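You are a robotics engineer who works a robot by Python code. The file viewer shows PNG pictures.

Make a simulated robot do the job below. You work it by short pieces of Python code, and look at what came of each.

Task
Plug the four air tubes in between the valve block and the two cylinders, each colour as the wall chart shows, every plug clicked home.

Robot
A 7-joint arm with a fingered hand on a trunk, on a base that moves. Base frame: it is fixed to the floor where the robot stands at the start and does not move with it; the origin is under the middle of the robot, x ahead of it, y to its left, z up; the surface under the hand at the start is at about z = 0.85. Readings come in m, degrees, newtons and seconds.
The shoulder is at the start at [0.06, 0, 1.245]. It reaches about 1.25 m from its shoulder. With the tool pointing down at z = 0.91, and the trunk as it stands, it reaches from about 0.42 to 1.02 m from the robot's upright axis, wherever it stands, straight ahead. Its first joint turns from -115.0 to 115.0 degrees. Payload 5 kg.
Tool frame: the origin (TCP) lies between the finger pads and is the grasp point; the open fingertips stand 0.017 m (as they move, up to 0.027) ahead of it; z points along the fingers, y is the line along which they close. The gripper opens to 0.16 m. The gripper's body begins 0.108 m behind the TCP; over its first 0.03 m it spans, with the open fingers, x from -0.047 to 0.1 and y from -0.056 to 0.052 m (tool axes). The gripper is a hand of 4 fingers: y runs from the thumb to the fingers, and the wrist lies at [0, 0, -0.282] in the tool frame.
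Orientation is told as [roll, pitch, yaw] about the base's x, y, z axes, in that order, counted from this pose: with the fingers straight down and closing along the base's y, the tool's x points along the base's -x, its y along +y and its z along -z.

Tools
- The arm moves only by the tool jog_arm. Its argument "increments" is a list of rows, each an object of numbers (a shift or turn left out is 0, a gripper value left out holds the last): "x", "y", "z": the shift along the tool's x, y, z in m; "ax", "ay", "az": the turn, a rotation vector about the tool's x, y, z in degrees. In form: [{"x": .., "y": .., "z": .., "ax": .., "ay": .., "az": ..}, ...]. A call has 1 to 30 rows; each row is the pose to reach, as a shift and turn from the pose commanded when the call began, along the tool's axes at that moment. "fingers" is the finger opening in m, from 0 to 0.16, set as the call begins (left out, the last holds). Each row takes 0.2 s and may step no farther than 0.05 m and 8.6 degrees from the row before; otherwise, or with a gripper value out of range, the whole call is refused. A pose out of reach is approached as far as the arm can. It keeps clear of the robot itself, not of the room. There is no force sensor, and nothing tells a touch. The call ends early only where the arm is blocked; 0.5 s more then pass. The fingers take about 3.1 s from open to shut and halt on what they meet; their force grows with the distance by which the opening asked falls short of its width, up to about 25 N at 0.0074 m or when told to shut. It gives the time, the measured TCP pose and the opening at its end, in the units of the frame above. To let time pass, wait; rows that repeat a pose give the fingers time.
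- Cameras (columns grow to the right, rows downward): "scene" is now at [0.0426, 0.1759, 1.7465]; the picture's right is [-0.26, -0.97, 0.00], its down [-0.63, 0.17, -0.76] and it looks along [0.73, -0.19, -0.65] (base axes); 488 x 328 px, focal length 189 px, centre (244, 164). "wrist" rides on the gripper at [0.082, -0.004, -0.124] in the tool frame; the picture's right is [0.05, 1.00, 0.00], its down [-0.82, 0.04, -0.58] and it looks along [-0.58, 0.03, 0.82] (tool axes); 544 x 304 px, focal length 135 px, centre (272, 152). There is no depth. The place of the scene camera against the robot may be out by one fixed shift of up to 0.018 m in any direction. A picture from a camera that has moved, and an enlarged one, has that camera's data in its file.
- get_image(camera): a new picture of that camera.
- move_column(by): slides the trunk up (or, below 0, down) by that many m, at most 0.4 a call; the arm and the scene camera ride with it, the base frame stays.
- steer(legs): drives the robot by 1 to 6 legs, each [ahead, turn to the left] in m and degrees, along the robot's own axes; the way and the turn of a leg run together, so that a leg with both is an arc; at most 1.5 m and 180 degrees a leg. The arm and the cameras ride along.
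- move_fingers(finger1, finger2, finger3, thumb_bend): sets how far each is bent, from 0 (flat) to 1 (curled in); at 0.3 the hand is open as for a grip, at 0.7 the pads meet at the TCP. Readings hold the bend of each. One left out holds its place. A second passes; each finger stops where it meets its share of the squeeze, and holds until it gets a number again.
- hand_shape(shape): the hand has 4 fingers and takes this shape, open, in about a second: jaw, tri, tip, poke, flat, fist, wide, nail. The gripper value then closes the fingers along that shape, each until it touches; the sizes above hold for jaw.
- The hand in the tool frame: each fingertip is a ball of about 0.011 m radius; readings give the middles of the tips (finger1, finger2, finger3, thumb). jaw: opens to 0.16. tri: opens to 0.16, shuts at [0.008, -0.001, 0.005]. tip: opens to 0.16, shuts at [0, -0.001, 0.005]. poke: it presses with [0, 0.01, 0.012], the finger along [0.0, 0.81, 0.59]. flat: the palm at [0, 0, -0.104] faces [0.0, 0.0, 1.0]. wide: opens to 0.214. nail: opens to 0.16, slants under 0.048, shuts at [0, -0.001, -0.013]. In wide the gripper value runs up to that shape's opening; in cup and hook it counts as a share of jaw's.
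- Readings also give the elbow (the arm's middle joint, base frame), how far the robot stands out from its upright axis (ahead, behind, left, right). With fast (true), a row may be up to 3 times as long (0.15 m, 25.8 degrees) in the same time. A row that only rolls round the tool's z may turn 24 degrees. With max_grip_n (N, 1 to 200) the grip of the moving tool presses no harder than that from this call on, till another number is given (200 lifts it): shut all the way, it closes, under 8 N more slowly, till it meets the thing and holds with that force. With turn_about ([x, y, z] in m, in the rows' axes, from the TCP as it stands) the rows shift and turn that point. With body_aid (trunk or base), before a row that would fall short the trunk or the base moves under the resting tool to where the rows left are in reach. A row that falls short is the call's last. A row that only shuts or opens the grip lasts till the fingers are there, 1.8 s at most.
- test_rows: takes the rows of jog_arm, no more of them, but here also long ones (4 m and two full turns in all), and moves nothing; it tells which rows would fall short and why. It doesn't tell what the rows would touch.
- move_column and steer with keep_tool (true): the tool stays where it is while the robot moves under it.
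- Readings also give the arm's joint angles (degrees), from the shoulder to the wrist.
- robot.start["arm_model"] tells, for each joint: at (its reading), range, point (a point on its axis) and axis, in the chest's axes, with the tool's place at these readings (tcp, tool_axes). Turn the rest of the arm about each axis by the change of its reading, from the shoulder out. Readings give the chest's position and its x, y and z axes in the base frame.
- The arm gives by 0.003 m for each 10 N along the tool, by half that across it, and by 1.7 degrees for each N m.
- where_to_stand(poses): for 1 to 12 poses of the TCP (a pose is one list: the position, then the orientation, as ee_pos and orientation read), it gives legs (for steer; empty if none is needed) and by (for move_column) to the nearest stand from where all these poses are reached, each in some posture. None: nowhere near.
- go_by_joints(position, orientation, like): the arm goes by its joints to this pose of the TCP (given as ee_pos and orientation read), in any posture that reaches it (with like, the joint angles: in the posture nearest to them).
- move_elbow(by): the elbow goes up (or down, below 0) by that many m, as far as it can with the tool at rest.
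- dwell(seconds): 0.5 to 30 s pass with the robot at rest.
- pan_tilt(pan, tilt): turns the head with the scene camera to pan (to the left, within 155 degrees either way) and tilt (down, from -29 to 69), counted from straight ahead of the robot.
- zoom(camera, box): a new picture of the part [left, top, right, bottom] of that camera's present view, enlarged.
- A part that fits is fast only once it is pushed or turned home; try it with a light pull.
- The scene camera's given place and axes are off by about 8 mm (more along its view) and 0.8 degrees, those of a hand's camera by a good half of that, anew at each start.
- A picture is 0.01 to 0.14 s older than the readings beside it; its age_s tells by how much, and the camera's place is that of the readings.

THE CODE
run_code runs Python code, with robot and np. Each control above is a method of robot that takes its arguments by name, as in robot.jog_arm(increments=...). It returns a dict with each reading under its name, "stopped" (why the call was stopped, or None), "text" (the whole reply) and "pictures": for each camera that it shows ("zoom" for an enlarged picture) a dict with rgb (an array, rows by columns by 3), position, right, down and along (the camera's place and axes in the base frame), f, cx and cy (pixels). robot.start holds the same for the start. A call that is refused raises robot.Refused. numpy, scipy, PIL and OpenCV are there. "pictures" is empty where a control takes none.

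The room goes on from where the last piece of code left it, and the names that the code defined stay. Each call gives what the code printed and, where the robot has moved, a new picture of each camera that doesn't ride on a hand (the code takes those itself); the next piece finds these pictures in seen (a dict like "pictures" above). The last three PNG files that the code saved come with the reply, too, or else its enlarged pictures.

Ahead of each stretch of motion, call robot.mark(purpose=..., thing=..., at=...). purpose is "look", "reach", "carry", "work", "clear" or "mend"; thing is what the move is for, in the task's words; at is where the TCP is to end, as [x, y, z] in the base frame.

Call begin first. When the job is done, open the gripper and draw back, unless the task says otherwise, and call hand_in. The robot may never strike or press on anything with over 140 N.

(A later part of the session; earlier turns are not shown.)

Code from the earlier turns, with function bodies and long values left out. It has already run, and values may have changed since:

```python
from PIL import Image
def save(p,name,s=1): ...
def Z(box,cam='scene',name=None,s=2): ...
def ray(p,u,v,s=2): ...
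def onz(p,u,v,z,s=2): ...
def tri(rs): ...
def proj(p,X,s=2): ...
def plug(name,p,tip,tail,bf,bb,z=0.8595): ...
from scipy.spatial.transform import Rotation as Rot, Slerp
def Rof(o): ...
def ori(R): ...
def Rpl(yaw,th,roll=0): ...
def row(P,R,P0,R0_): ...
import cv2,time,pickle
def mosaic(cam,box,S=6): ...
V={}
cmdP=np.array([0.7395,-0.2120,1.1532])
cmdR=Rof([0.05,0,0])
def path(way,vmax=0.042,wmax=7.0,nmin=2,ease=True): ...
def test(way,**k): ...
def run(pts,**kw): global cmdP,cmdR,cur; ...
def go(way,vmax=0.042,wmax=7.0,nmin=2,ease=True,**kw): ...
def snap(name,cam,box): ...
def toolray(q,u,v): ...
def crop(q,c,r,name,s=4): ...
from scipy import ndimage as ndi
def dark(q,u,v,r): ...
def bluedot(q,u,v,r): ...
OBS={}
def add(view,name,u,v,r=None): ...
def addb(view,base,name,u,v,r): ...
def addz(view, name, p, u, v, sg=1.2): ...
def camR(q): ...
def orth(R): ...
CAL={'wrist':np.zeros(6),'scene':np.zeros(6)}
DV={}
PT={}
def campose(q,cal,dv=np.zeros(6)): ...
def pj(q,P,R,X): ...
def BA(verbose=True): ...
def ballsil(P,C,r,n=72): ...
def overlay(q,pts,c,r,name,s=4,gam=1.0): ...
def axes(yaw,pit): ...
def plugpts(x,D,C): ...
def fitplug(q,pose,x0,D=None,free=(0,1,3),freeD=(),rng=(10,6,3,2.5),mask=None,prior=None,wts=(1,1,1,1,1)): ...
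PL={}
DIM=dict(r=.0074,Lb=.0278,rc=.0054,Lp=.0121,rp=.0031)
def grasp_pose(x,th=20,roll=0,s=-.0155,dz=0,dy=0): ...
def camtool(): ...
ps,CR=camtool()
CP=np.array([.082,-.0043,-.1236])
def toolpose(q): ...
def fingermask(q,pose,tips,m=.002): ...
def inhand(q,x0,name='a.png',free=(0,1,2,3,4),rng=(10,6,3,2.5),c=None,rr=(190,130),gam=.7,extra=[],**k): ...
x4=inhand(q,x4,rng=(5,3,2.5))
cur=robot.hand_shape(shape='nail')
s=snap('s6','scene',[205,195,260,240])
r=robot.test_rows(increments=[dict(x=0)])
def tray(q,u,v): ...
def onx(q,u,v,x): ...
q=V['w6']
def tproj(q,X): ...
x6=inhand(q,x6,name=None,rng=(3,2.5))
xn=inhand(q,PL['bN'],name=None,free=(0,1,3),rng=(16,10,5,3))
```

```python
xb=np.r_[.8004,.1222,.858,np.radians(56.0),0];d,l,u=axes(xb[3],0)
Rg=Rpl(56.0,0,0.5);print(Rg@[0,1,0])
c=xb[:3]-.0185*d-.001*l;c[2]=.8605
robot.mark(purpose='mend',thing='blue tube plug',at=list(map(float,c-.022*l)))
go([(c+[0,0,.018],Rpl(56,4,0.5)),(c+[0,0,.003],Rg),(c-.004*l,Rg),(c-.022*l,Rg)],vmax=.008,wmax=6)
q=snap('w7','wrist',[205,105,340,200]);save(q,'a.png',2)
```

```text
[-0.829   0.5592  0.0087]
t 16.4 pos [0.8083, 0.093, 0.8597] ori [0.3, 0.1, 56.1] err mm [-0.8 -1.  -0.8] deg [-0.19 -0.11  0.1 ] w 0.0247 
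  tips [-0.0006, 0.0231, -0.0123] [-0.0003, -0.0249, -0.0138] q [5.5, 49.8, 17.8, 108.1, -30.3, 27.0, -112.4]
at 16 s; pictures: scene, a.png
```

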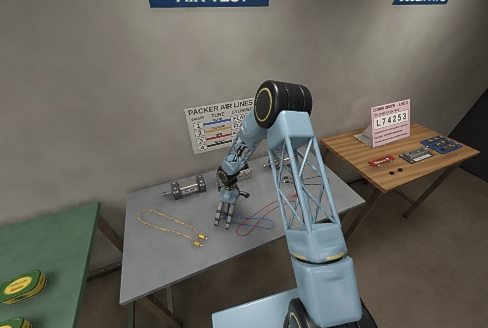

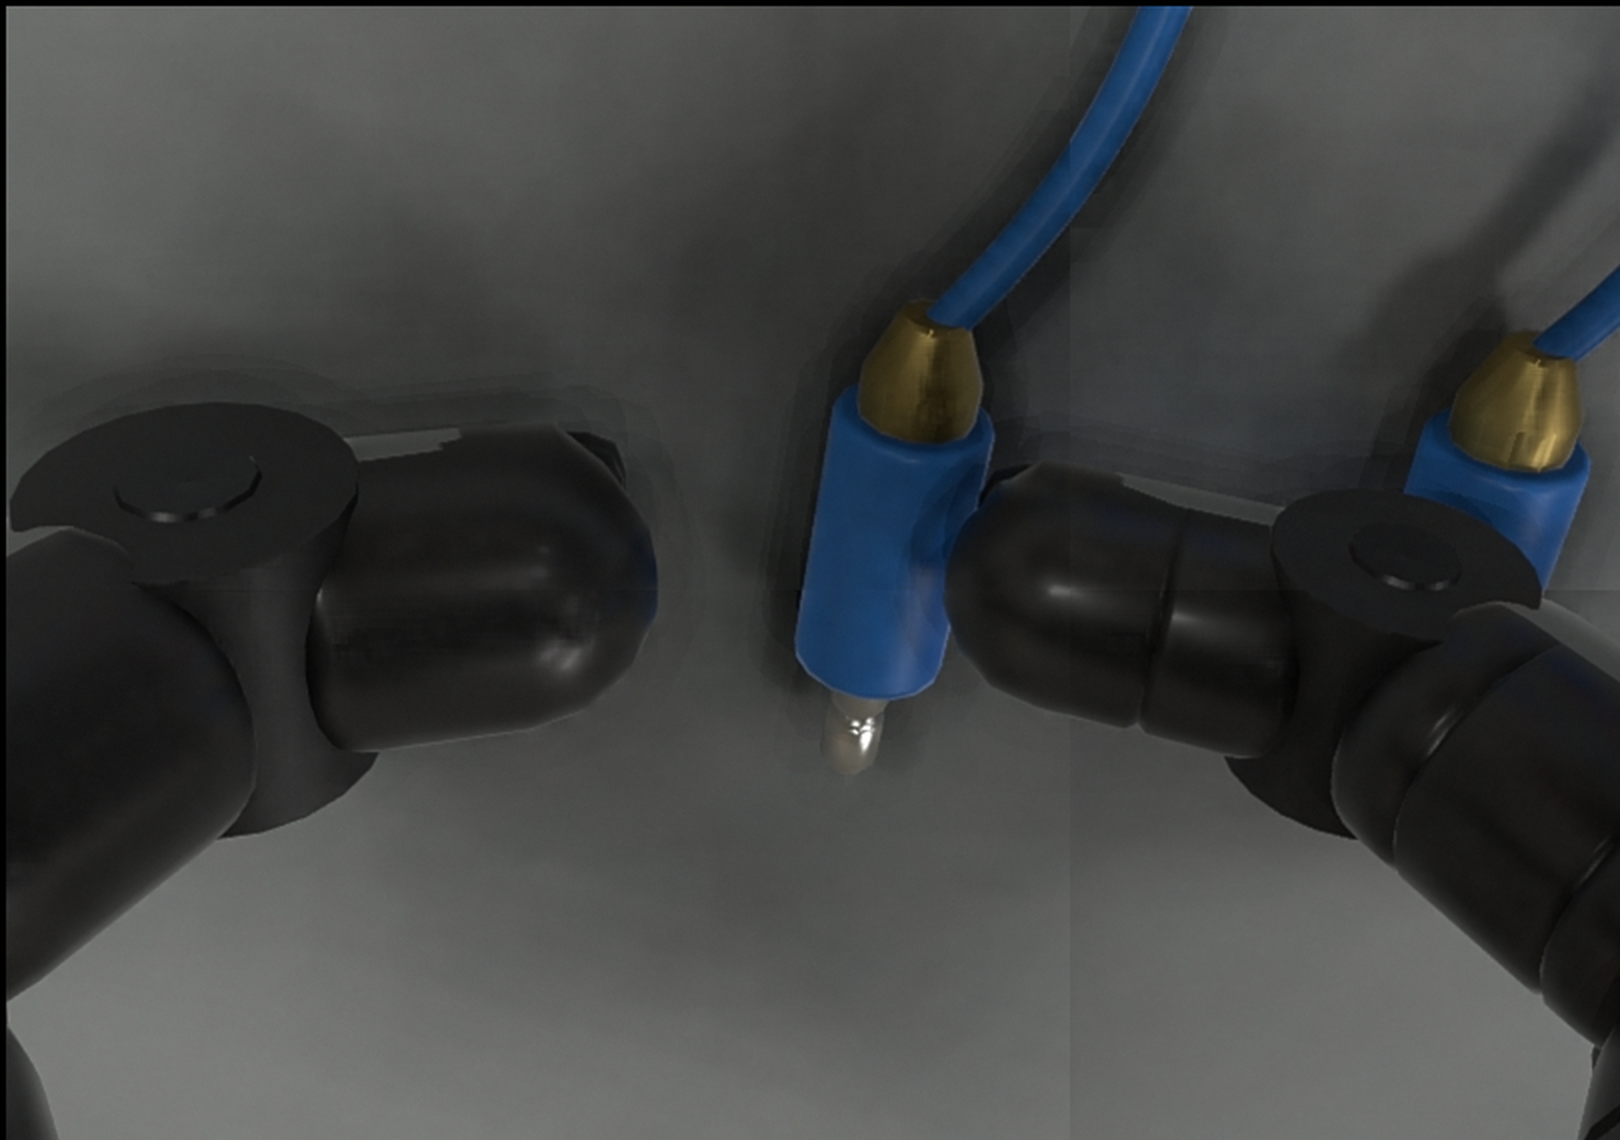

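```python
def fingermask(q,pose,tips,m=.0015):
    Pt,Rt=toolpose(q);polys=[]
    for i,r,dr in((1,.011,[0,.94,-.34]),(3,.013,[0,-.96,-.27])):
        c=np.array(tips[i]);pts=np.vstack([pj(q,*pose,ballsil(pose[0],Pt+Rt@(c+k*np.array(dr)),r+m)) for k in(0,.04)])
        polys.append(cv2.convexHull(pts.astype(np.float32)))
    return lambda U:np.array([all(cv2.pointPolygonTest(p,(float(u),float(v)),False)<0 for p in polys) for u,v in U],float)
def guess(q,uvF,uvB,z=.858):   # pixels of the front-face centre and rear-face centre
    P,R=campose(q,CAL['wrist']);o=[]
    for u,v in(uvF,uvB):
        d=R@np.array([(u-q['cx'])/q['f'],(v-q['cy'])/q['f'],1]);o.append(P+d*(z-P[2])/d[2])
    d=o[0]-o[1];return np.r_[o[0],np.arctan2(d[1],d[0]),0]
q=V['w7']
x7=inhand(q,guess(q,(435,325),(458,210)),free=(0,1,3),rng=(8,5,3));x7=inhand(q,x7,free=(0,1,2,3),rng=(3,2))
xn=inhand(q,xn,name=None,free=(0,1),rng=(8,5,3))
print('sep',(xn[:3]-x7[:3])@l)
```

```text
plug [0.8143 0.1133 0.858 ] [51.66  0.  ] 74 84 0.39
 tip 1 [-18.3  14.2  13.9] tip 3 [-14.9 -33.7  15.1]
 in tool [-17.8   7.4   1.5] [-0.997  -0.0775  0.0012]
a.png origin 255 138 scale 3
plug [0.8143 0.1135 0.8577] [51.67  0.  ] 76 83 0.35
 tip 1 [-18.5  14.2  14.1] tip 3 [-15.1 -33.7  15.4]
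 in tool [-17.9   7.5   1.8] [-0.997  -0.0772  0.0012]
a.png origin 255 138 scale 3
plug [0.7674 0.1448 0.8583] [57.  0.] 32 37 0.54
 tip 1 [-17.8 -40.7  13.6] tip 3 [-18.9 -88.6  14.8]
 in tool [-17.8  64.    1.5] [-0.9999  0.0156  0.0017]
sep 0.05649093231013859
at 16 s; pictures: a.png
```

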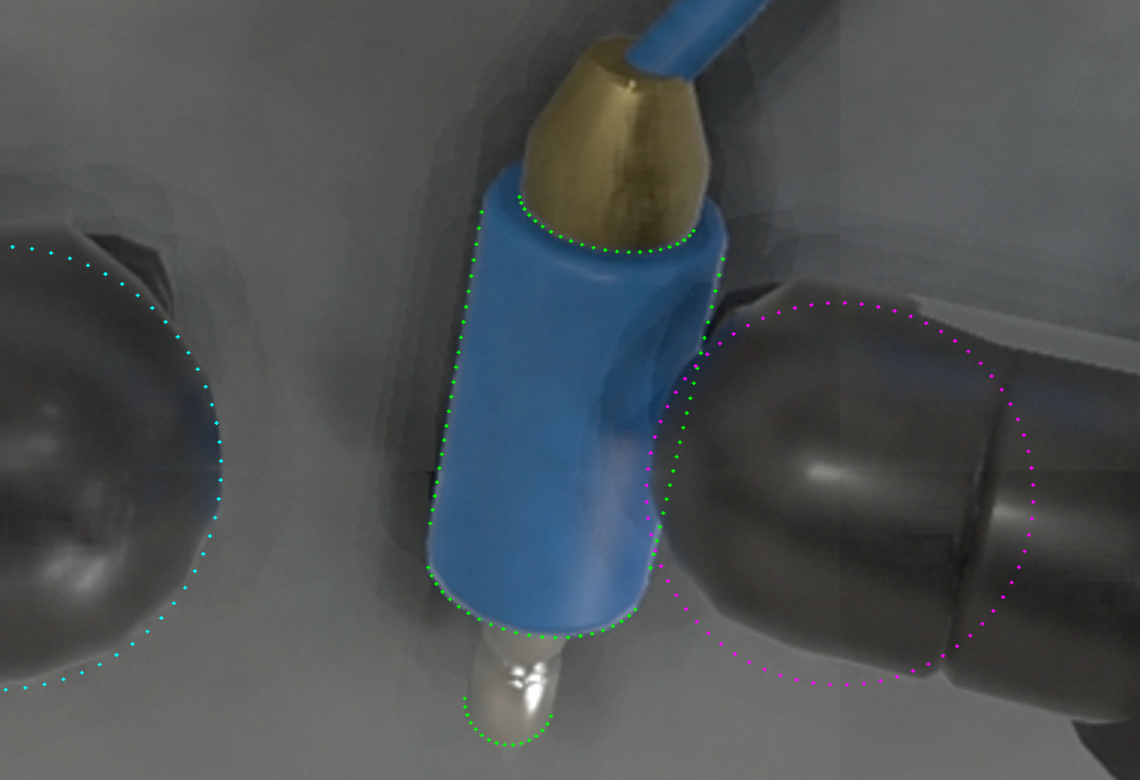

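```python
Rg=Rpl(52.0,0,0.5);d,l,u=axes(np.radians(52),0)
c=cmdP+.005*l;c[2]=.8512
robot.mark(purpose='reach',thing='blue tube plug',at=list(map(float,c)))
r=go([(cmdP+.0042*l+[0,0,-.003],Rg),(c,Rg)],vmax=.005);print(r['fingertips'])
r=run([(cmdP,cmdR)],fingers=0.0,max_grip_n=5);print(r['fingertips'],r['bend'])
q=snap('w8','wrist',[225,115,314,164])
x8=inhand(q,np.r_[x7[:3]-.003*l,x7[3:]],free=(0,1,3),rng=(16,10,5,3))
```

```text
t 17.4 pos [0.8048, 0.0962, 0.8489] ori [0.4, -0.1, 52.3] err mm [-0.4 -0.9 -2.3] deg [ 0.02 -0.14  0.3 ] w 0.0247 
  tips [-0.0006, 0.0231, -0.0123] [-0.0003, -0.0249, -0.0138] q [4.2, 50.5, 16.4, 108.2, -29.3, 25.7, -108.8]
[[0.03, 0.1224, -0.0137], [-0.0006, 0.0231, -0.0123], [-0.0306, 0.1251, -0.0147], [-0.0003, -0.0249, -0.0138]]
t 18.9 pos [0.8041, 0.0967, 0.8512] ori [0.6, 0.1, 52.2] err mm [-1.1 -0.4  0. ] deg [-0.02  0.14  0.2 ] w 0.0095 
  tips [0.0006, 0.0136, -0.0123] [-0.0003, -0.0187, -0.0139] q [4.4, 50.5, 16.7, 108.1, -29.1, 26.0, -109.1]
[[0.0305, 0.1149, -0.0069], [0.0006, 0.0136, -0.0123], [-0.0291, 0.1155, -0.0071], [-0.0003, -0.0187, -0.0139]] [0.1, 0.73, 0.1, 0.58]
plug [0.8163 0.1106 0.8577] [50.85  0.  ] 26 42 0.48
 tip 1 [-18.7  14.5   6.1] tip 3 [-17.  -17.8   7.4]
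 in tool [-17.7  -1.4  -6.3] [-0.9997 -0.0228 -0.0007]
a.png origin 84 100 scale 3
at 19 s; pictures: scene, a.png
```

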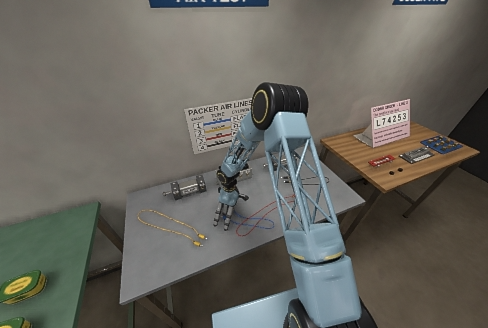

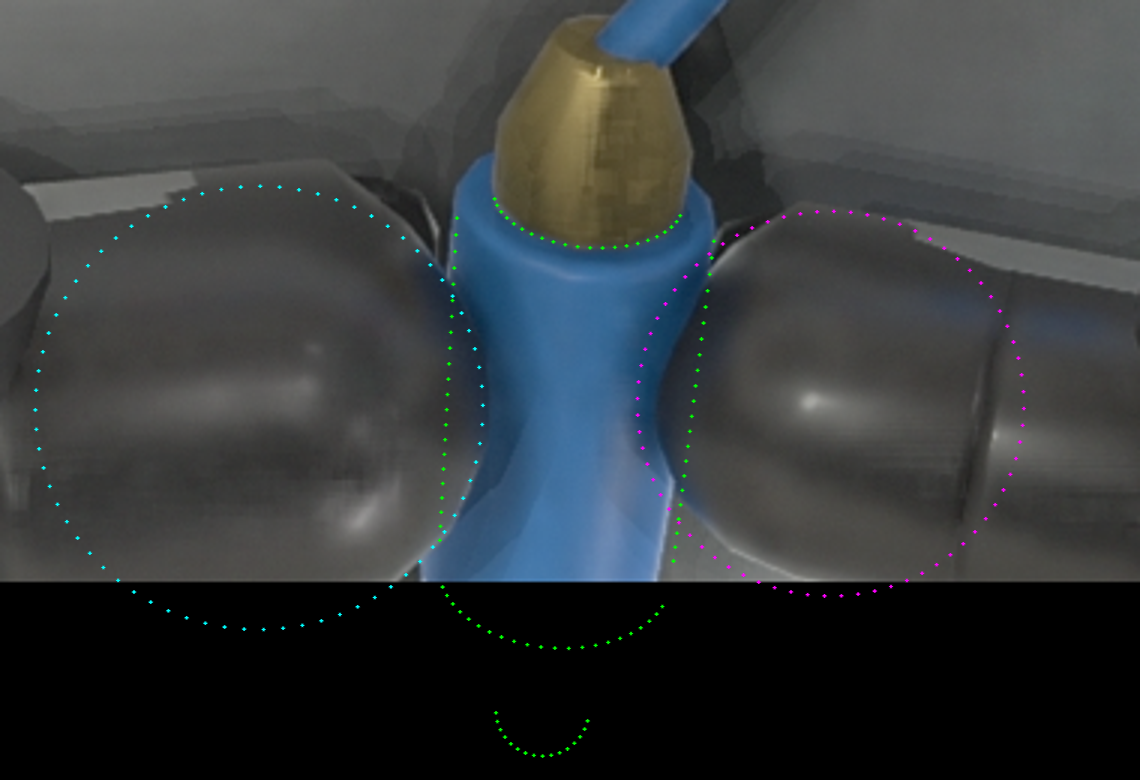

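```python
robot.mark(purpose='carry',thing='blue tube plug',at=[float(cmdP[0]),float(cmdP[1]),float(cmdP[2]+.032)])
r=go([(cmdP+[0,0,.032],cmdR)],vmax=.008);print(r['fingertips'],r['bend'])
q=snap('w9','wrist',[225,127,314,176]);save(q,'b.png',2)
```

```text
t 20.3 pos [0.8043, 0.0966, 0.8831] ori [0.3, 0.0, 52.1] err mm [-0.9 -0.5 -0.1] deg [-0.12 -0.16  0.1 ] w 0.0094 
  tips [0.0006, 0.0136, -0.0123] [-0.0003, -0.0187, -0.0139] q [5.4, 47.4, 18.1, 109.1, -28.4, 28.1, -109.6]
[[0.0301, 0.0997, 0.0023], [0.0006, 0.0136, -0.0123], [-0.0297, 0.0994, 0.0018], [-0.0003, -0.0187, -0.0139]] [0.23, 0.73, 0.23, 0.58]
at 20 s; pictures: scene, b.png
```

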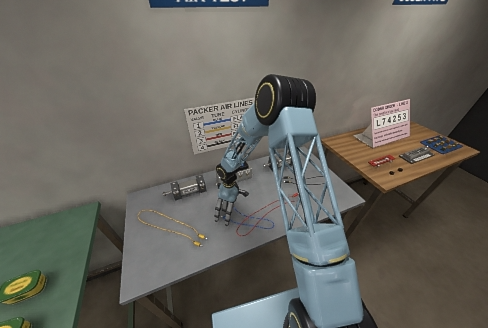

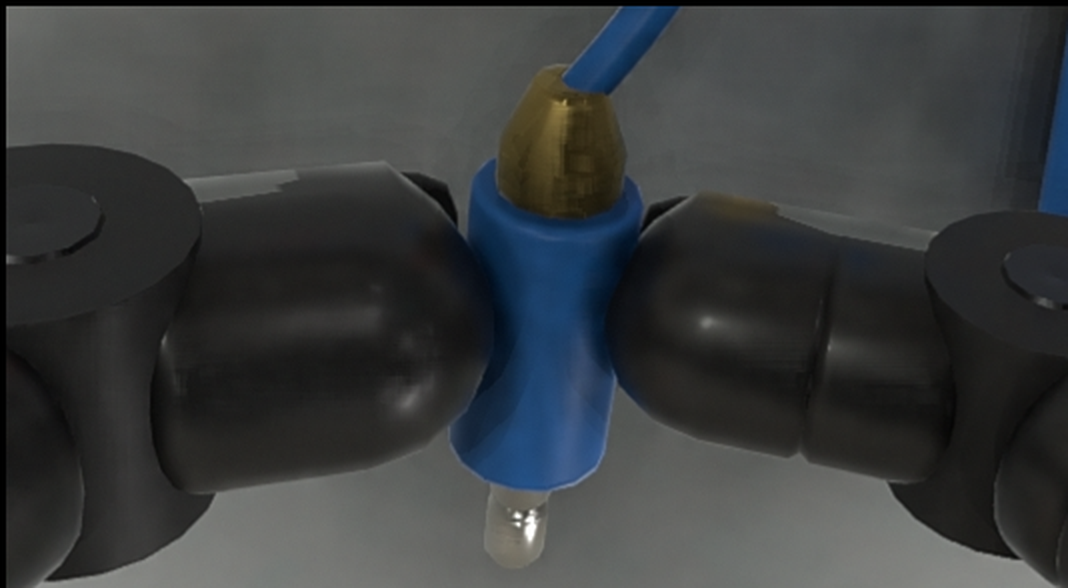

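```python
DIM.update(Lc=.0100,rt=.0027,Lk=.0035,rb=.0069)
def plugpts(x,D,C):
    F=x[:3];d,l,u=axes(x[3],x[4]);c=C-F;cl,cu=c@l,c@u;rho=np.hypot(cl,cu);a0=np.arctan2(cu,cl)
    e=lambda a:np.outer(np.cos(a),l)+np.outer(np.sin(a),u)
    out=[];da=np.arccos(D['r']/rho)
    for sg in(1,-1):
        s=np.linspace(-.05,-.97,24)*D['Lb'];out.append(F+np.outer(s,d)+D['r']*e(np.full(len(s),a0+sg*da)))
    a=a0+np.linspace(-.85,.85,22)*da;out.append(F+D['r']*e(a))
    a=a0+np.linspace(-1.35,1.35,22);out.append(F-D['Lb']*d+D['rc']*e(a))
    B=F+D['Lp']*d;v=B-C;v/=np.linalg.norm(v);p1=d-(d@v)*v;p1/=np.linalg.norm(p1);p2=np.cross(v,p1);t=np.linspace(-1.55,1.55,18)
    out.append(B+D['rp']*(np.outer(np.cos(t),p1)+np.outer(np.sin(t),p2)))
    s1,s2=-D['Lb']-D['Lk'],-D['Lb']-D['Lc'];k=(D['rc']-D['rt'])/(s1-s2)
    dc=np.arccos(np.clip((D['rc']+k*(c@d-s1))/rho,-1,1));t=np.linspace(.1,.95,10)
    for sg in(1,-1): out.append(F+np.outer(s1+t*(s2-s1),d)+(D['rc']+t*(D['rt']-D['rc']))[:,None]*e(np.full(len(t),a0+sg*dc)))
    a=a0+np.pi+np.linspace(-.9,.9,8);out.append(F+s2*d+D['rt']*e(a))
    for sg in(1,-1):
        a=a0+sg*np.linspace(da+.1,da+.55,6);out.append(F-D['Lb']*d+D['r']*e(a))
    return out
WT=(1,1,1,1,1,.7,.7,.7,.7,.7)
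fitplug.__defaults__=(None,(0,1,3),(),(10,6,3,2.5),None,None,WT)
for k,x0 in (('w7',x7),('w6',x6),('w3',np.r_[.7984,.1239,.858,np.radians(56.8),0])):
    q=V[k];pose=campose(q,CAL['wrist']);x0=x0.copy();x0[2]=.8577;x0[4]=0
    x,D,info=fitplug(q,pose,x0,freeD=('r','Lb','rc','Lp','rp','Lc','rt','Lk'),rng=(4,3,2.5,2),mask=fingermask(q,pose,q['tips']))
    print(k,x[:3],np.degrees(x[3:]),{k:round(float(v)*1000,2) for k,v in D.items()},info['n'],info['tot'],round(info['rms'],2))
    if k=='w7': overlay(q,[np.vstack(info['curves'])],(445,265),(110,130),'a.png',4,.7);D7=D
r=robot.test_rows(increments=[dict(x=0)]);print([np.round(cmdR.T@(np.array(t)-cmdP),4) for t in r['fingertips at the last pose, as now bent (base frame)']])
```

```text
w7 [0.8143 0.1134 0.8577] [51.6373  0.    ] {'r': 7.43, 'Lb': 27.44, 'rc': 5.22, 'Lp': 12.56, 'rp': 3.05, 'Lc': 9.45, 'rt': 3.22, 'Lk': 4.47, 'rb': 6.9} 119 126 0.45
a.png origin 335 135 scale 4
w6 [0.8003 0.1222 0.8577] [55.9648  0.    ] {'r': 7.45, 'Lb': 27.13, 'rc': 5.29, 'Lp': 12.86, 'rp': 3.08, 'Lc': 10.12, 'rt': 3.07, 'Lk': 4.59, 'rb': 6.9} 141 147 0.34
w3 [0.7986 0.1243 0.8577] [56.8608  0.    ] {'r': 7.46, 'Lb': 27.13, 'rc': 5.27, 'Lp': 12.84, 'rp': 3.1, 'Lc': 10.35, 'rt': 2.96, 'Lk': 4.77, 'rb': 6.9} 139 147 0.35
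[array([0.0307, 0.0993, 0.0031]), array([ 0.0006,  0.0138, -0.0107]), array([-0.0299,  0.0997,  0.0031]), array([ 0.0004, -0.019 , -0.013 ])]
at 20 s; pictures: scene, a.png
```

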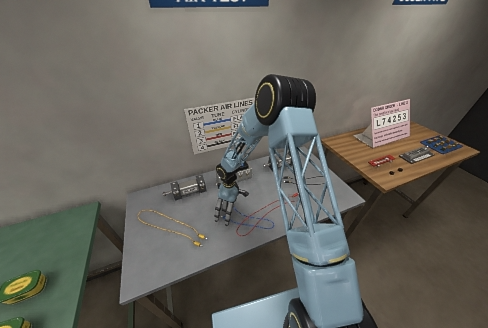

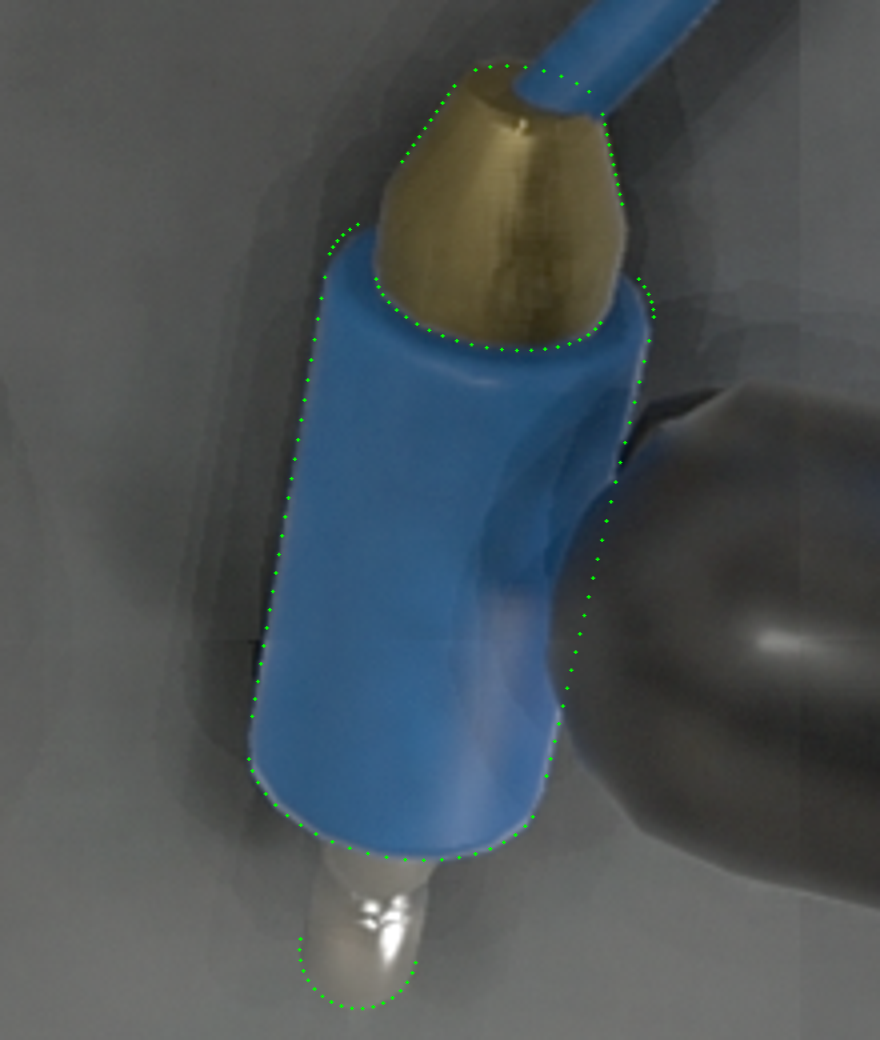

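```python
DIM.update(r=.00745,Lb=.0273,rc=.00526,Lp=.0127,rp=.00307,Lc=.0101,rt=.00305,Lk=.0046)
def fromtool(q,F,d):
    Pt,Rt=toolpose(q);dd=Rt@np.array(d);return np.r_[Pt+Rt@np.array(F),np.arctan2(dd[1],dd[0]),np.arcsin(dd[2]/np.linalg.norm(dd))]
q=V['w9']
x9=inhand(q,fromtool(q,[-.0177,-.003,-.005],[-1,-.07,0]),free=(0,1,3),rng=(12,8,5));x9=inhand(q,x9,rng=(5,3,2.5,2))
def cray(view,u,v):
    q=V[view];P,R=campose(q,CAL[q['cam']],DV.get(view,np.zeros(6)));d=R@np.array([(u-q['cx'])/q['f'],(v-q['cy'])/q['f'],1]);return P,d/np.linalg.norm(d)
YAWF=8.07;nF,lF,_=axes(np.radians(YAWF),0)
def loc(X,ref='V1'): v=X-PT[ref];return np.round(np.array([v@nF,v@lF,v[2]])*1000,1)
def onface(view,u,v,ref='V1',off=0):
    o,d=cray(view,u,v);return o+d*((PT[ref]-o)@nF+off)/(d@nF)
print('valve top corners',loc(onface('s1',623,349)),loc(onface('s1',821,291)),'bottom',loc(onface('s1',628,401)))
print('flap A top',loc(onface('s1',501,380,'FA'),'FA'),loc(onface('s1',539,370,'FA'),'FA'),'bottom',loc(onface('s1',511,437,'FA'),'FA'))
for n,a,b in [('coil2 front top R',(801,274),(824,755)),('coil2 front top L',(738,289),(950,751)),('coil2 back top R',(780,237),(829,824))]:
    print(n,loc(tri([cray('s1',*a),cray('w1',*b)])[0]))
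print({k:loc(PT[k]) for k in PT if k[0] in 'VFP'})
o,d=cray('s1',300,383);print('table back edge',loc(o+d*(.85-o[2])/d[2]))
```

```text
plug [0.8197 0.1101 0.8867] [48.77 -0.03] 53 103 0.59
 tip 1 [-20.3  14.9   7.4] tip 3 [-17.5 -17.3   8.8]
 in tool [-18.8  -2.5  -5. ] [-0.9983 -0.0578  0.    ]
a.png origin 80 29 scale 3
plug [0.8199 0.1105 0.8866] [48.81  3.28] 95 103 0.41
 tip 1 [-20.3  14.8   8.6] tip 3 [-17.4 -17.4   9.9]
 in tool [-19.2  -2.4  -4.9] [-0.9967 -0.0568 -0.0576]
a.png origin 80 28 scale 3
valve top corners [-0.  32.5 39. ] [   0.  -183.6   42.1] bottom [  0.   34.  -37.2]
flap A top [ 0.  17.6 43.5] [ -0.  -19.5  42.6] bottom [ -0.   20.7 -39.1]
coil2 front top R [  18.5 -168.5   55.9]
coil2 front top L [ 14.6 -96.4  62.2]
coil2 back top R [  67.7 -165.1   69.4]
{'FA': array([  0.3, 136.4,  -0.2]), 'FB': array([  0.2, 285.8,  -0.2]), 'PA': array([   0.3, -511.5,   -0.2]), 'PB': array([   0.3, -361.8,   -0.2]), 'V1': array([0., 0., 0.]), 'V2': array([  0. , -47.8,  -0. ]), 'V3': array([   0.1, -107.6,   -0. ]), 'V4': array([   0.1, -155.4,    0. ])}
table back edge [164.8 348.7 -44.7]
at 20 s; pictures: a.png
```

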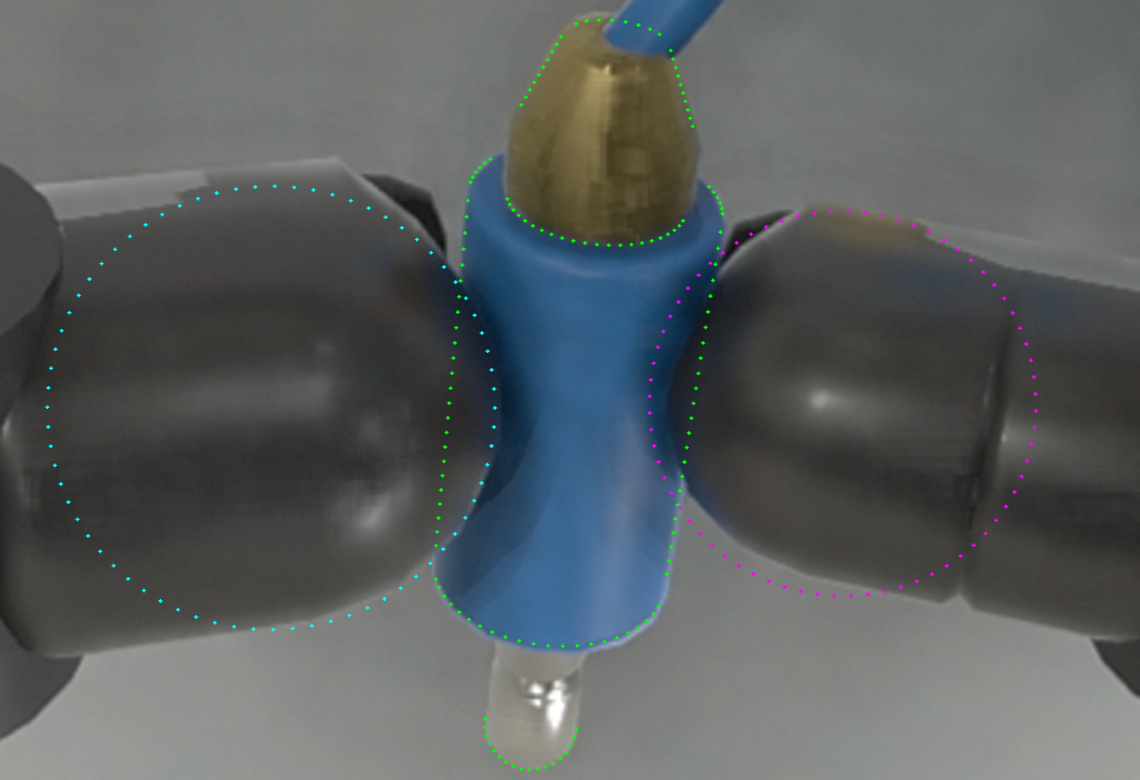

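```python
def held(q,x):
    Pt,Rt=toolpose(q);return Rt.T@(x[:3]-Pt),Rt.T@axes(x[3],x[4])[0]
def align(a,b):
    v=np.cross(a,b);s=np.linalg.norm(v);return Rot.from_rotvec(v/(s+1e-12)*np.arctan2(s,a@b)).as_matrix()
TIP=.0158
def port_pose(port,gap,roll,F,d,frac=1.0):
    A=Rot.from_rotvec(Rot.from_matrix(align(d,np.array([-1.,0,0]))).as_rotvec()*frac).as_matrix()
    R=Rpl(YAWF,0,roll)@A
    return PT[port]-gap*nF-R@(F+TIP*d),R
H=held(V['w9'],x9)
P1,R1=port_pose('V1',.014,28,*H,frac=.7);print(P1,ori(R1))
mid=(cmdP+P1)/2+[0,0,.014]
way=[(mid,Slerp([0,1],Rot.from_matrix([cmdR,R1]))(.6).as_matrix()),(P1+[0,0,.001],R1)]
test(way,vmax=.025,wmax=6)
robot.mark(purpose='carry',thing='blue tube plug to valve port 1',at=list(map(float,P1)))
r=go(way,vmax=.025,wmax=6);print(r['fingertips'])
q=snap('w10','wrist',[225,127,314,225]);save(q,'b.png',2)
Image.fromarray(q['full']).resize((1088,608),Image.LANCZOS).save('c.png')
x10=inhand(q,fromtool(q,*H),rng=(12,8,5,3,2.5,2))
```

```text
[0.9413 0.0932 0.8917] [28.0263  0.9707 11.1718]
9 rows every row is in reach
fingertips at the last pose, as now bent (base frame): [[0.895, 0.174, 0.937], [0.94, 0.099, 0.909], [0.954, 0.186, 0.936], [0.946, 0.07, 0.895]]
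t 22.6 pos [0.9402, 0.092, 0.8916] ori [28.0, 1.3, 11.2] err mm [-1.1 -1.2 -1.1] deg [-0.09  0.32  0.03] w 0.0093 
  tips [0.0006, 0.0136, -0.0123] [-0.0003, -0.0187, -0.0139] q [21.2, 63.5, 30.4, 80.6, -0.6, 48.6, -104.7]
[[0.0301, 0.0997, 0.0023], [0.0006, 0.0136, -0.0123], [-0.0297, 0.0994, 0.0018], [-0.0003, -0.0187, -0.0139]]
plug [0.9611 0.0914 0.8954] [7.42 0.05] 90 101 0.46
 tip 1 [-20.1   9.2  14.6] tip 3 [-17.6 -20.    0.9]
 in tool [-19.2  -2.3  -4.7] [-0.9976 -0.0475 -0.0499]
a.png origin 80 27 scale 3
at 23 s; pictures: scene, b.png, c.png, a.png
```

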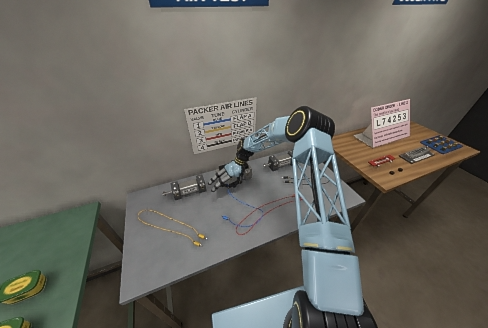

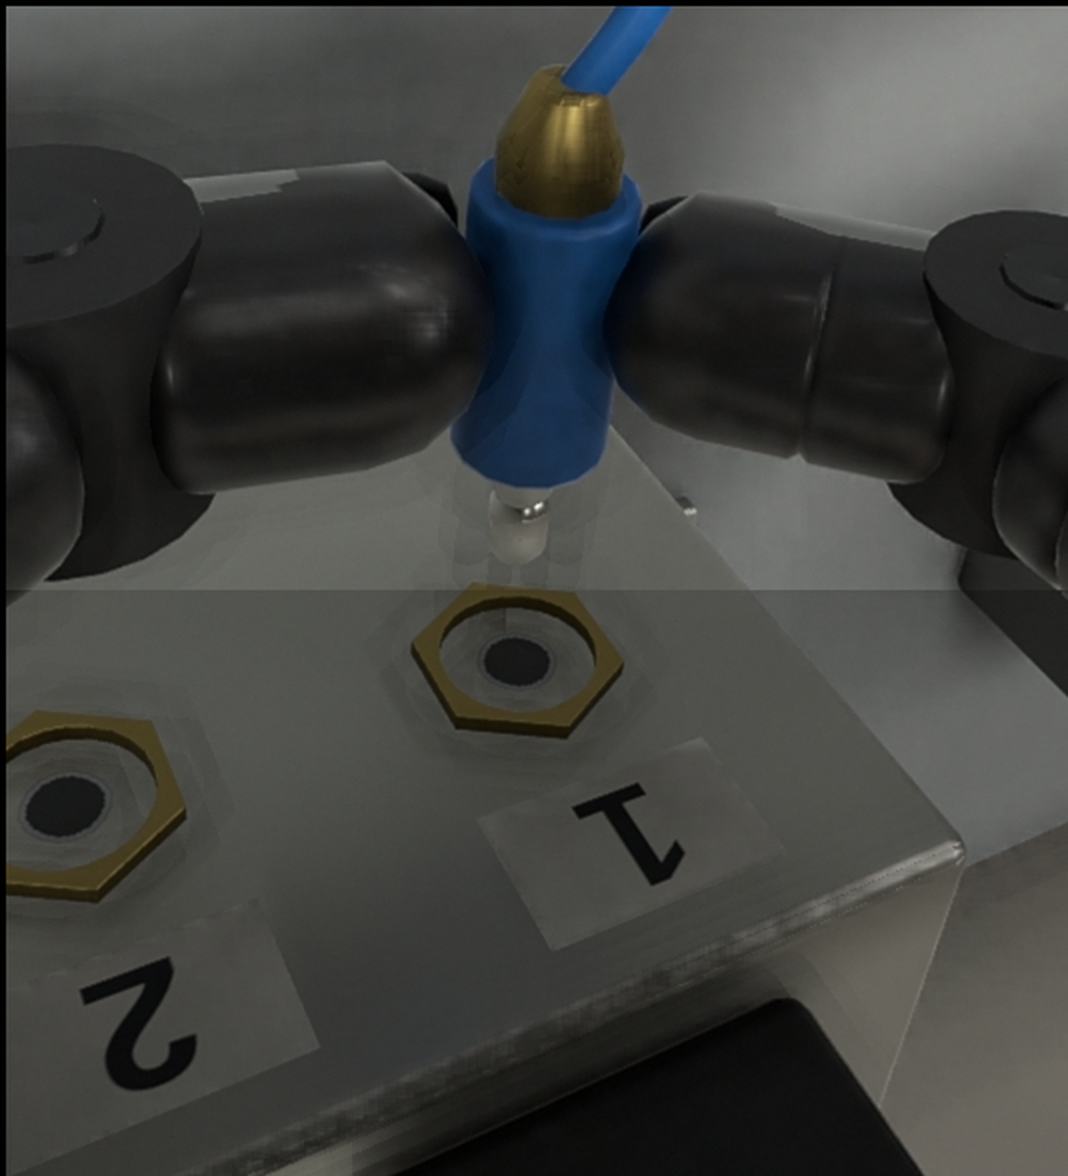

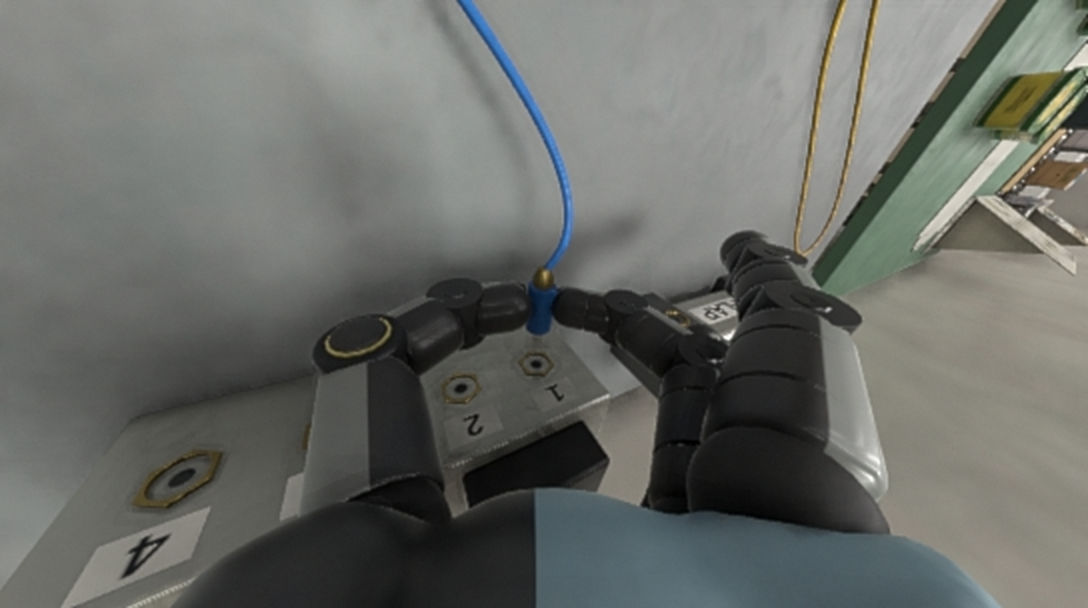

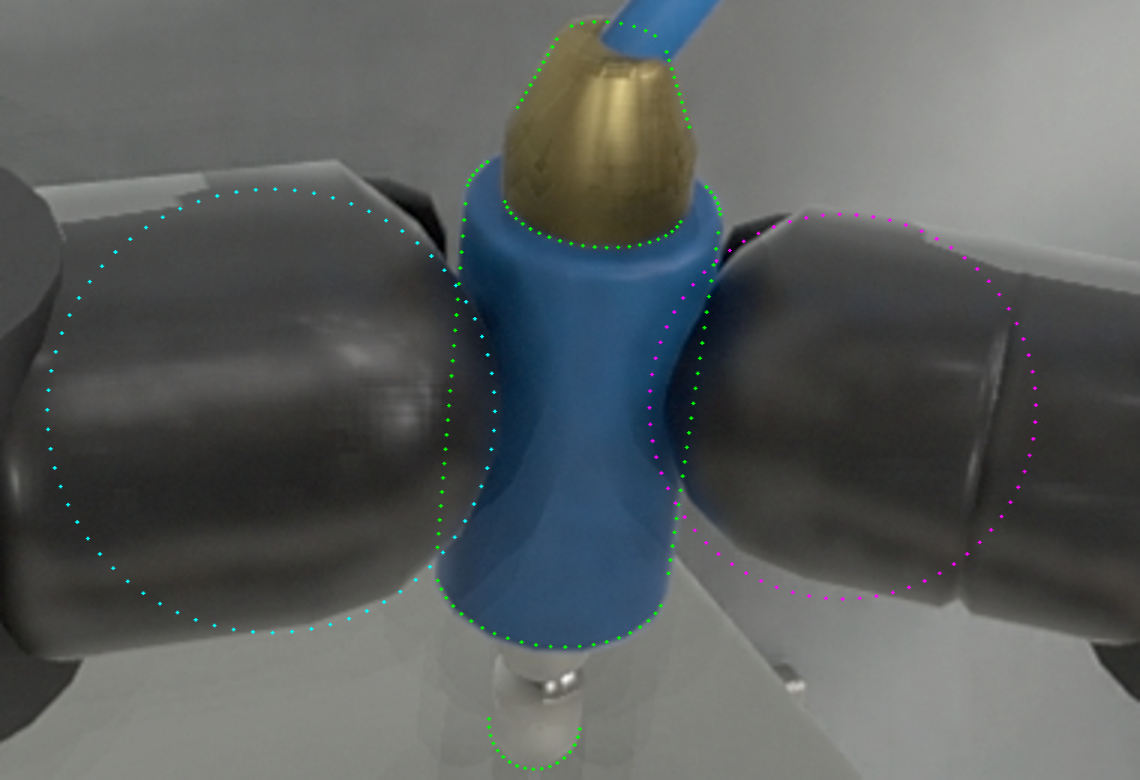

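```python
def seeports(view,names=None,skip=(),take=True):
    q=V[view];pose=campose(q,CAL['wrist'],DV.get(view,np.zeros(6)))
    for n in names:
        uv=pj(q,*pose,PT[n])[0]
        _,l_,u_=axes(np.radians(YAWF),0);t=np.linspace(0,6.28,24)
        rr=np.abs(pj(q,*pose,PT[n]+.0062*(np.outer(np.cos(t),l_)+np.outer(np.sin(t),u_)))-uv).max()
        h,w_=q['rgb'].shape[:2];qq=q;off=np.zeros(2)
        if not(rr+12<uv[0]<w_-rr-12 and rr+12<uv[1]<h-rr-12):
            c=(uv-[q['cx'],q['cy']])/6+[272,152]
            x0=np.clip(c[0]-544/12,0,544-544/6);y0=np.clip(c[1]-304/12,0,304-304/6)
            qq=robot.zoom(camera='wrist',box=[float(x0),float(y0),float(x0+544/6),float(y0+304/6)])['pictures']['zoom']
        k=qq['f']/q['f'];w2=(uv-[q['cx'],q['cy']])*k+[qq['cx'],qq['cy']]
        u2,v2,r2=dark(qq,*w2,rr);u2,v2,r2=dark(qq,u2,v2,rr)
        o=(np.array([u2,v2])-[qq['cx'],qq['cy']])/k+[q['cx'],q['cy']]
        print(n,np.round(o,1),'r %.1f'%r2,'pred diff',np.round(o-uv,1));OBS[(view,n)]=(o[0],o[1],.5)
seeports('w10',['V1','V2','V4'])
BA(verbose=False);print(DV['w10']*np.r_[[1000]*3,[57.3]*3],{k:loc(PT[k]) for k in PT if k[0] in 'VFP'},PT['V1'])
def offs(view,x,port):
    q=V[view];P,R=campose(q,CAL['wrist']);P2,R2=campose(q,CAL['wrist'],DV[view])
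    T=lambda X:P+R@(R2.T@(X-P2))      # block frame -> this picture's own frame
    hole=T(PT[port]);n=R@R2.T@nF;l_=R@R2.T@lF;u_=np.cross(n,l_)
    d=axes(x[3],x[4])[0];tip=x[:3]+TIP*d;e=tip-hole
    print('tip - hole (in, left, up) mm',np.round(np.array([e@n,e@l_,e@u_])*1e3,2),'angle (left, up)',np.round(np.degrees([d@l_,d@u_]),2))
    return hole,n,tip,d
x10=inhand(V['w10'],x10,name=None,rng=(3,2))
hole,n,tip,d=offs('w10',x10,'V1')
```

```text
V1 [258.4 331. ] r 13.9 pred diff [4.1 5.1]
V2 [ 32.8 403.3] r 16.8 pred diff [5.2 5.9]
V4 [-843.7  649.3] r 25.8 pred diff [-28.9 -13.7]
cost 49.3082552926263 wrist [-2.6   4.85 -5.01 -0.05 -0.04 -0.09] sd [1.23 1.73 2.79 0.16 0.18 0.19]
scene [-4.67 -3.29  6.35 -0.33 -0.28 -0.17]
big [(('w10', 'V2'), array([-1. , -2.5]))]
[ 0.0353 -0.1457 -0.3663 -0.4025 -0.0065  1.5424] {'FA': array([  1. , 136.8,   0.4]), 'FB': array([  1.8, 286.1,   0.4]), 'PA': array([  -2.4, -510.2,    0.4]), 'PB': array([  -1.6, -361. ,    0.4]), 'V1': array([0., 0., 0.]), 'V2': array([  1.3, -47.1,   0. ]), 'V3': array([   0.2, -107.1,    0. ]), 'V4': array([  -0.6, -155. ,    0.1])} [0.9921 0.0923 0.9007]
plug [0.9582 0.0881 0.8986] [ 8.21 -3.97] 25 51 0.57
 tip 1 [-17.4  12.3  10.2] tip 3 [-14.4 -16.9  -3.3]
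 in tool [-15.7  -3.2  -8.7] [-0.9975 -0.068   0.0185]
tip - hole (in, left, up) mm [-18.25   1.46  -3.55] angle (left, up) [ 1.65 -4.02]
at 23 s; pictures: 190_zoom.png, 191_zoom.png
```

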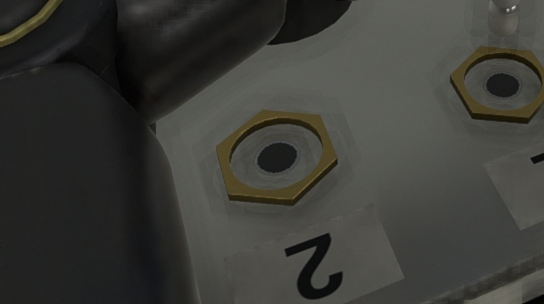

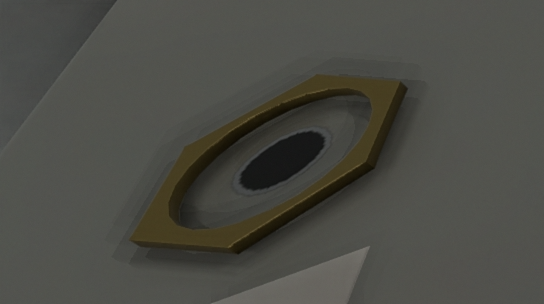

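```python
def dark(q,u,v,r):
    x0,y0=int(round(u-r)),int(round(v-r));n=int(2*r+1);pad=200
    g=np.pad(q['rgb'].astype(float).mean(2),pad,mode='edge');a=g[y0+pad:y0+pad+n,x0+pad:x0+pad+n]
    z=4 if r<30 else 2
    a=ndi.zoom(a,z,order=3,grid_mode=True,mode='nearest');c=a.shape[0]//2;k=max(2,int(r*z*0.25))
    sm=ndi.gaussian_filter(a,z/2);s2=ndi.gaussian_filter(a,max(z/2,r*z/10));sub=s2[c-k:c+k,c-k:c+k];iy,ix=np.unravel_index(sub.argmin(),sub.shape);iy+=c-k;ix+=c-k
    lo=sm[iy,ix];hi=np.percentile(a,65)
    lab,_=ndi.label(sm<lo+0.45*(hi-lo));m=ndi.binary_fill_holes(lab==lab[iy,ix]);cy,cx=ndi.center_of_mass(m)
    return (x0+(cx+.5)/z,y0+(cy+.5)/z,np.sqrt(m.sum()/np.pi)/z)
del OBS[('w10','V4')];DV.pop('w10');CAL['wrist']=np.zeros(6)
BA(verbose=False);print(DV['w10']*np.r_[[1000]*3,[57.3]*3])
seeports('w10',['V4']);print(Image.open('/workdir/runs/start0/191_zoom.png').size)
BA(verbose=False);print(DV['w10']*np.r_[[1000]*3,[57.3]*3],{k:loc(PT[k]) for k in PT if k[0] in 'VFP'},PT['V1'])
```

```text
cost 8.75378795425483 wrist [-1.34  0.87 -1.31 -0.19  0.09 -0.14] sd [1.13 1.69 2.5  0.14 0.16 0.19]
scene [-3.02  2.2   6.82 -0.27 -0.48 -0.32]
big []
[-0.0939 -0.0424 -0.1083  0.0057  0.0051 -0.0062]
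V4 [-804.9  672.1] r 29.4 pred diff [0.6 0.8]
Traceback (most recent call last):
  File "code34", line 13, in <module>
    seeports('w10',['V4']);print(Image.open('/workdir/runs/start0/191_zoom.png').size)
                                 ~~~~~~~~~~^^^^^^^^^^^^^^^^^^^^^^^^^^^^^^^^^^^^^
FileNotFoundError: [Errno 2] No such file or directory: '/workdir/runs/start0/191_zoom.png'
at 23 s; pictures: 192_zoom.png
```

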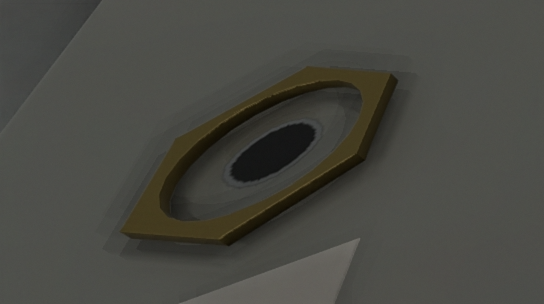

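```python
BA(verbose=False);print(DV['w10']*np.r_[[1000]*3,[57.3]*3],{k:loc(PT[k]) for k in PT if k[0] in 'VFP'},PT['V1'])
def fromtool(q,F,d):
    Pt,Rt=toolpose(q);dd=Rt@np.array(d);return np.r_[Pt+Rt@np.array(F),np.arctan2(dd[1],dd[0]),np.arcsin(dd[2]/np.linalg.norm(dd))]
def toolpose(q):   # tool pose such that the calibrated camera sits at its fixed mount
    P,R=campose(q,CAL['wrist']);Rt=R@CRc.T;return P-Rt@CPc,Rt
CRc=CR@Rot.from_rotvec(np.radians([-.12,.09,-.17])).as_matrix();CPc=CP+CR@np.array([-.11,.41,-.65])/1000
x10=inhand(V['w10'],fromtool(V['w10'],*H),rng=(6,4,3,2))
hole,n,tip,d=offs('w10',x10,'V1')
```

```text
cost 8.80412903593517 wrist [-1.32  0.74 -1.14 -0.2   0.1  -0.14] sd [1.13 1.5  2.4  0.14 0.15 0.19]
scene [-2.94  2.43  6.86 -0.26 -0.49 -0.33]
big []
[-0.0991 -0.0317 -0.1058  0.0238  0.0076 -0.0226] {'FA': array([  0.2, 136.7,  -0.1]), 'FB': array([  0.2, 286.3,  -0.1]), 'PA': array([  -0.1, -512.2,   -0.1]), 'PB': array([  -0. , -362.4,   -0.1]), 'V1': array([0., 0., 0.]), 'V2': array([  0. , -47.9,   0. ]), 'V3': array([   0. , -107.8,   -0. ]), 'V4': array([   0. , -155.7,   -0. ])} [0.9922 0.0959 0.8953]
plug [0.9616 0.0901 0.8955] [7.35 0.14] 90 100 0.47
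 tip 1 [-20.1   9.2  14.6] tip 3 [-17.6 -20.    0.9]
 in tool [-19.2  -2.3  -4.7] [-0.9976 -0.0476 -0.0506]
a.png origin 80 27 scale 3
tip - hole (in, left, up) mm [-15.39  -1.72   0.05] angle (left, up) [-0.74  0.14]
at 23 s; pictures: a.png
```

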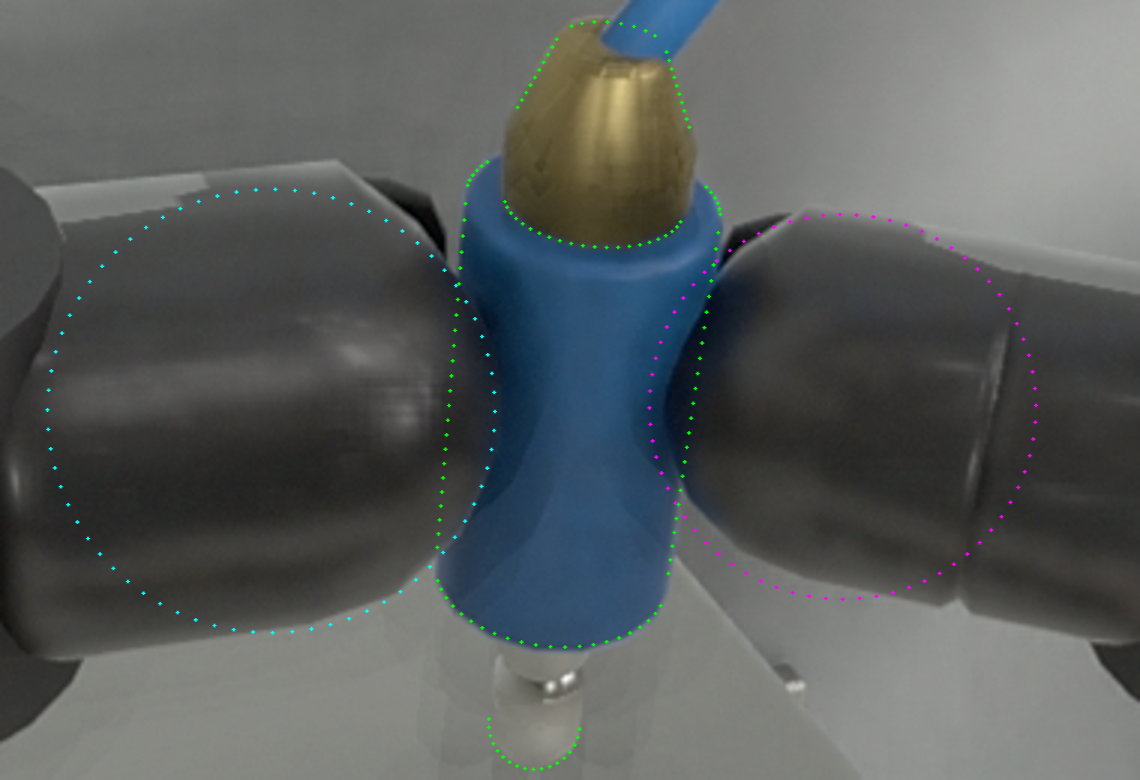

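```python
def aim(view,x,port,depth,frac=1.0):
    hole,n,tip,d=offs(view,x,port)
    A=Rot.from_rotvec(Rot.from_matrix(align(d,n)).as_rotvec()*frac).as_matrix()
    Pt,Rt=toolpose(V[view]);newPt=hole+depth*n+A@(Pt-tip)
    return V[view]['cmdP']+newPt-Pt,A@V[view]['cmdR']
Pa,Ra=aim('w10',x10,'V1',-.005);Pb,_=aim('w10',x10,'V1',.003)
robot.mark(purpose='work',thing='blue tube plug into valve port 1',at=list(map(float,Pb)))
r=go([(Pa,Ra),(Pb,Ra)],vmax=.005)
q=snap('w11','wrist',[225,127,314,225]);save(q,'b.png',2)
H=held(V['w10'],x10)
x11=inhand(q,fromtool(q,*H),rng=(6,4,3,2),wts=(1,1,1,1,0,.7,.7,.7,.7,.7))
seeports('w11',['V2','V4']);BA(verbose=False);offs('w11',x11,'V1');
```

```text
tip - hole (in, left, up) mm [-15.39  -1.72   0.05] angle (left, up) [-0.74  0.14]
tip - hole (in, left, up) mm [-15.39  -1.72   0.05] angle (left, up) [-0.74  0.14]
t 23.9 pos [0.958, 0.0969, 0.892] ori [27.8, 1.2, 11.8] err mm [-1.3 -0.1 -0.8] deg [-0.25  0.04 -0.11] w 0.0093 
  tips [0.0006, 0.0136, -0.0123] [-0.0003, -0.0187, -0.0139] q [19.9, 65.0, 30.3, 76.7, -1.0, 50.8, -104.6]
plug [0.9795 0.0947 0.8943] [7.37 1.  ] 79 85 0.4
 tip 1 [-20.6   8.9  15.3] tip 3 [-18.  -20.3   1.5]
 in tool [-19.8  -2.4  -4.3] [-0.9964 -0.0491 -0.0684]
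a.png origin 80 28 scale 3
V2 [ 13.9 339.5] r 17.4 pred diff [-0.  -0.6]
V4 [-939.8  603.6] r 32.5 pred diff [ 1.3 -0.3]
cost 8.872006691571682 wrist [-1.26  0.67 -1.03 -0.2   0.11 -0.15] sd [1.07 1.44 2.37 0.14 0.15 0.18]
scene [-2.92  2.59  6.93 -0.26 -0.5  -0.34]
big []
tip - hole (in, left, up) mm [ 3.1   0.22 -0.58] angle (left, up) [-0.72  1.01]
at 24 s; pictures: scene, b.png, a.png
```

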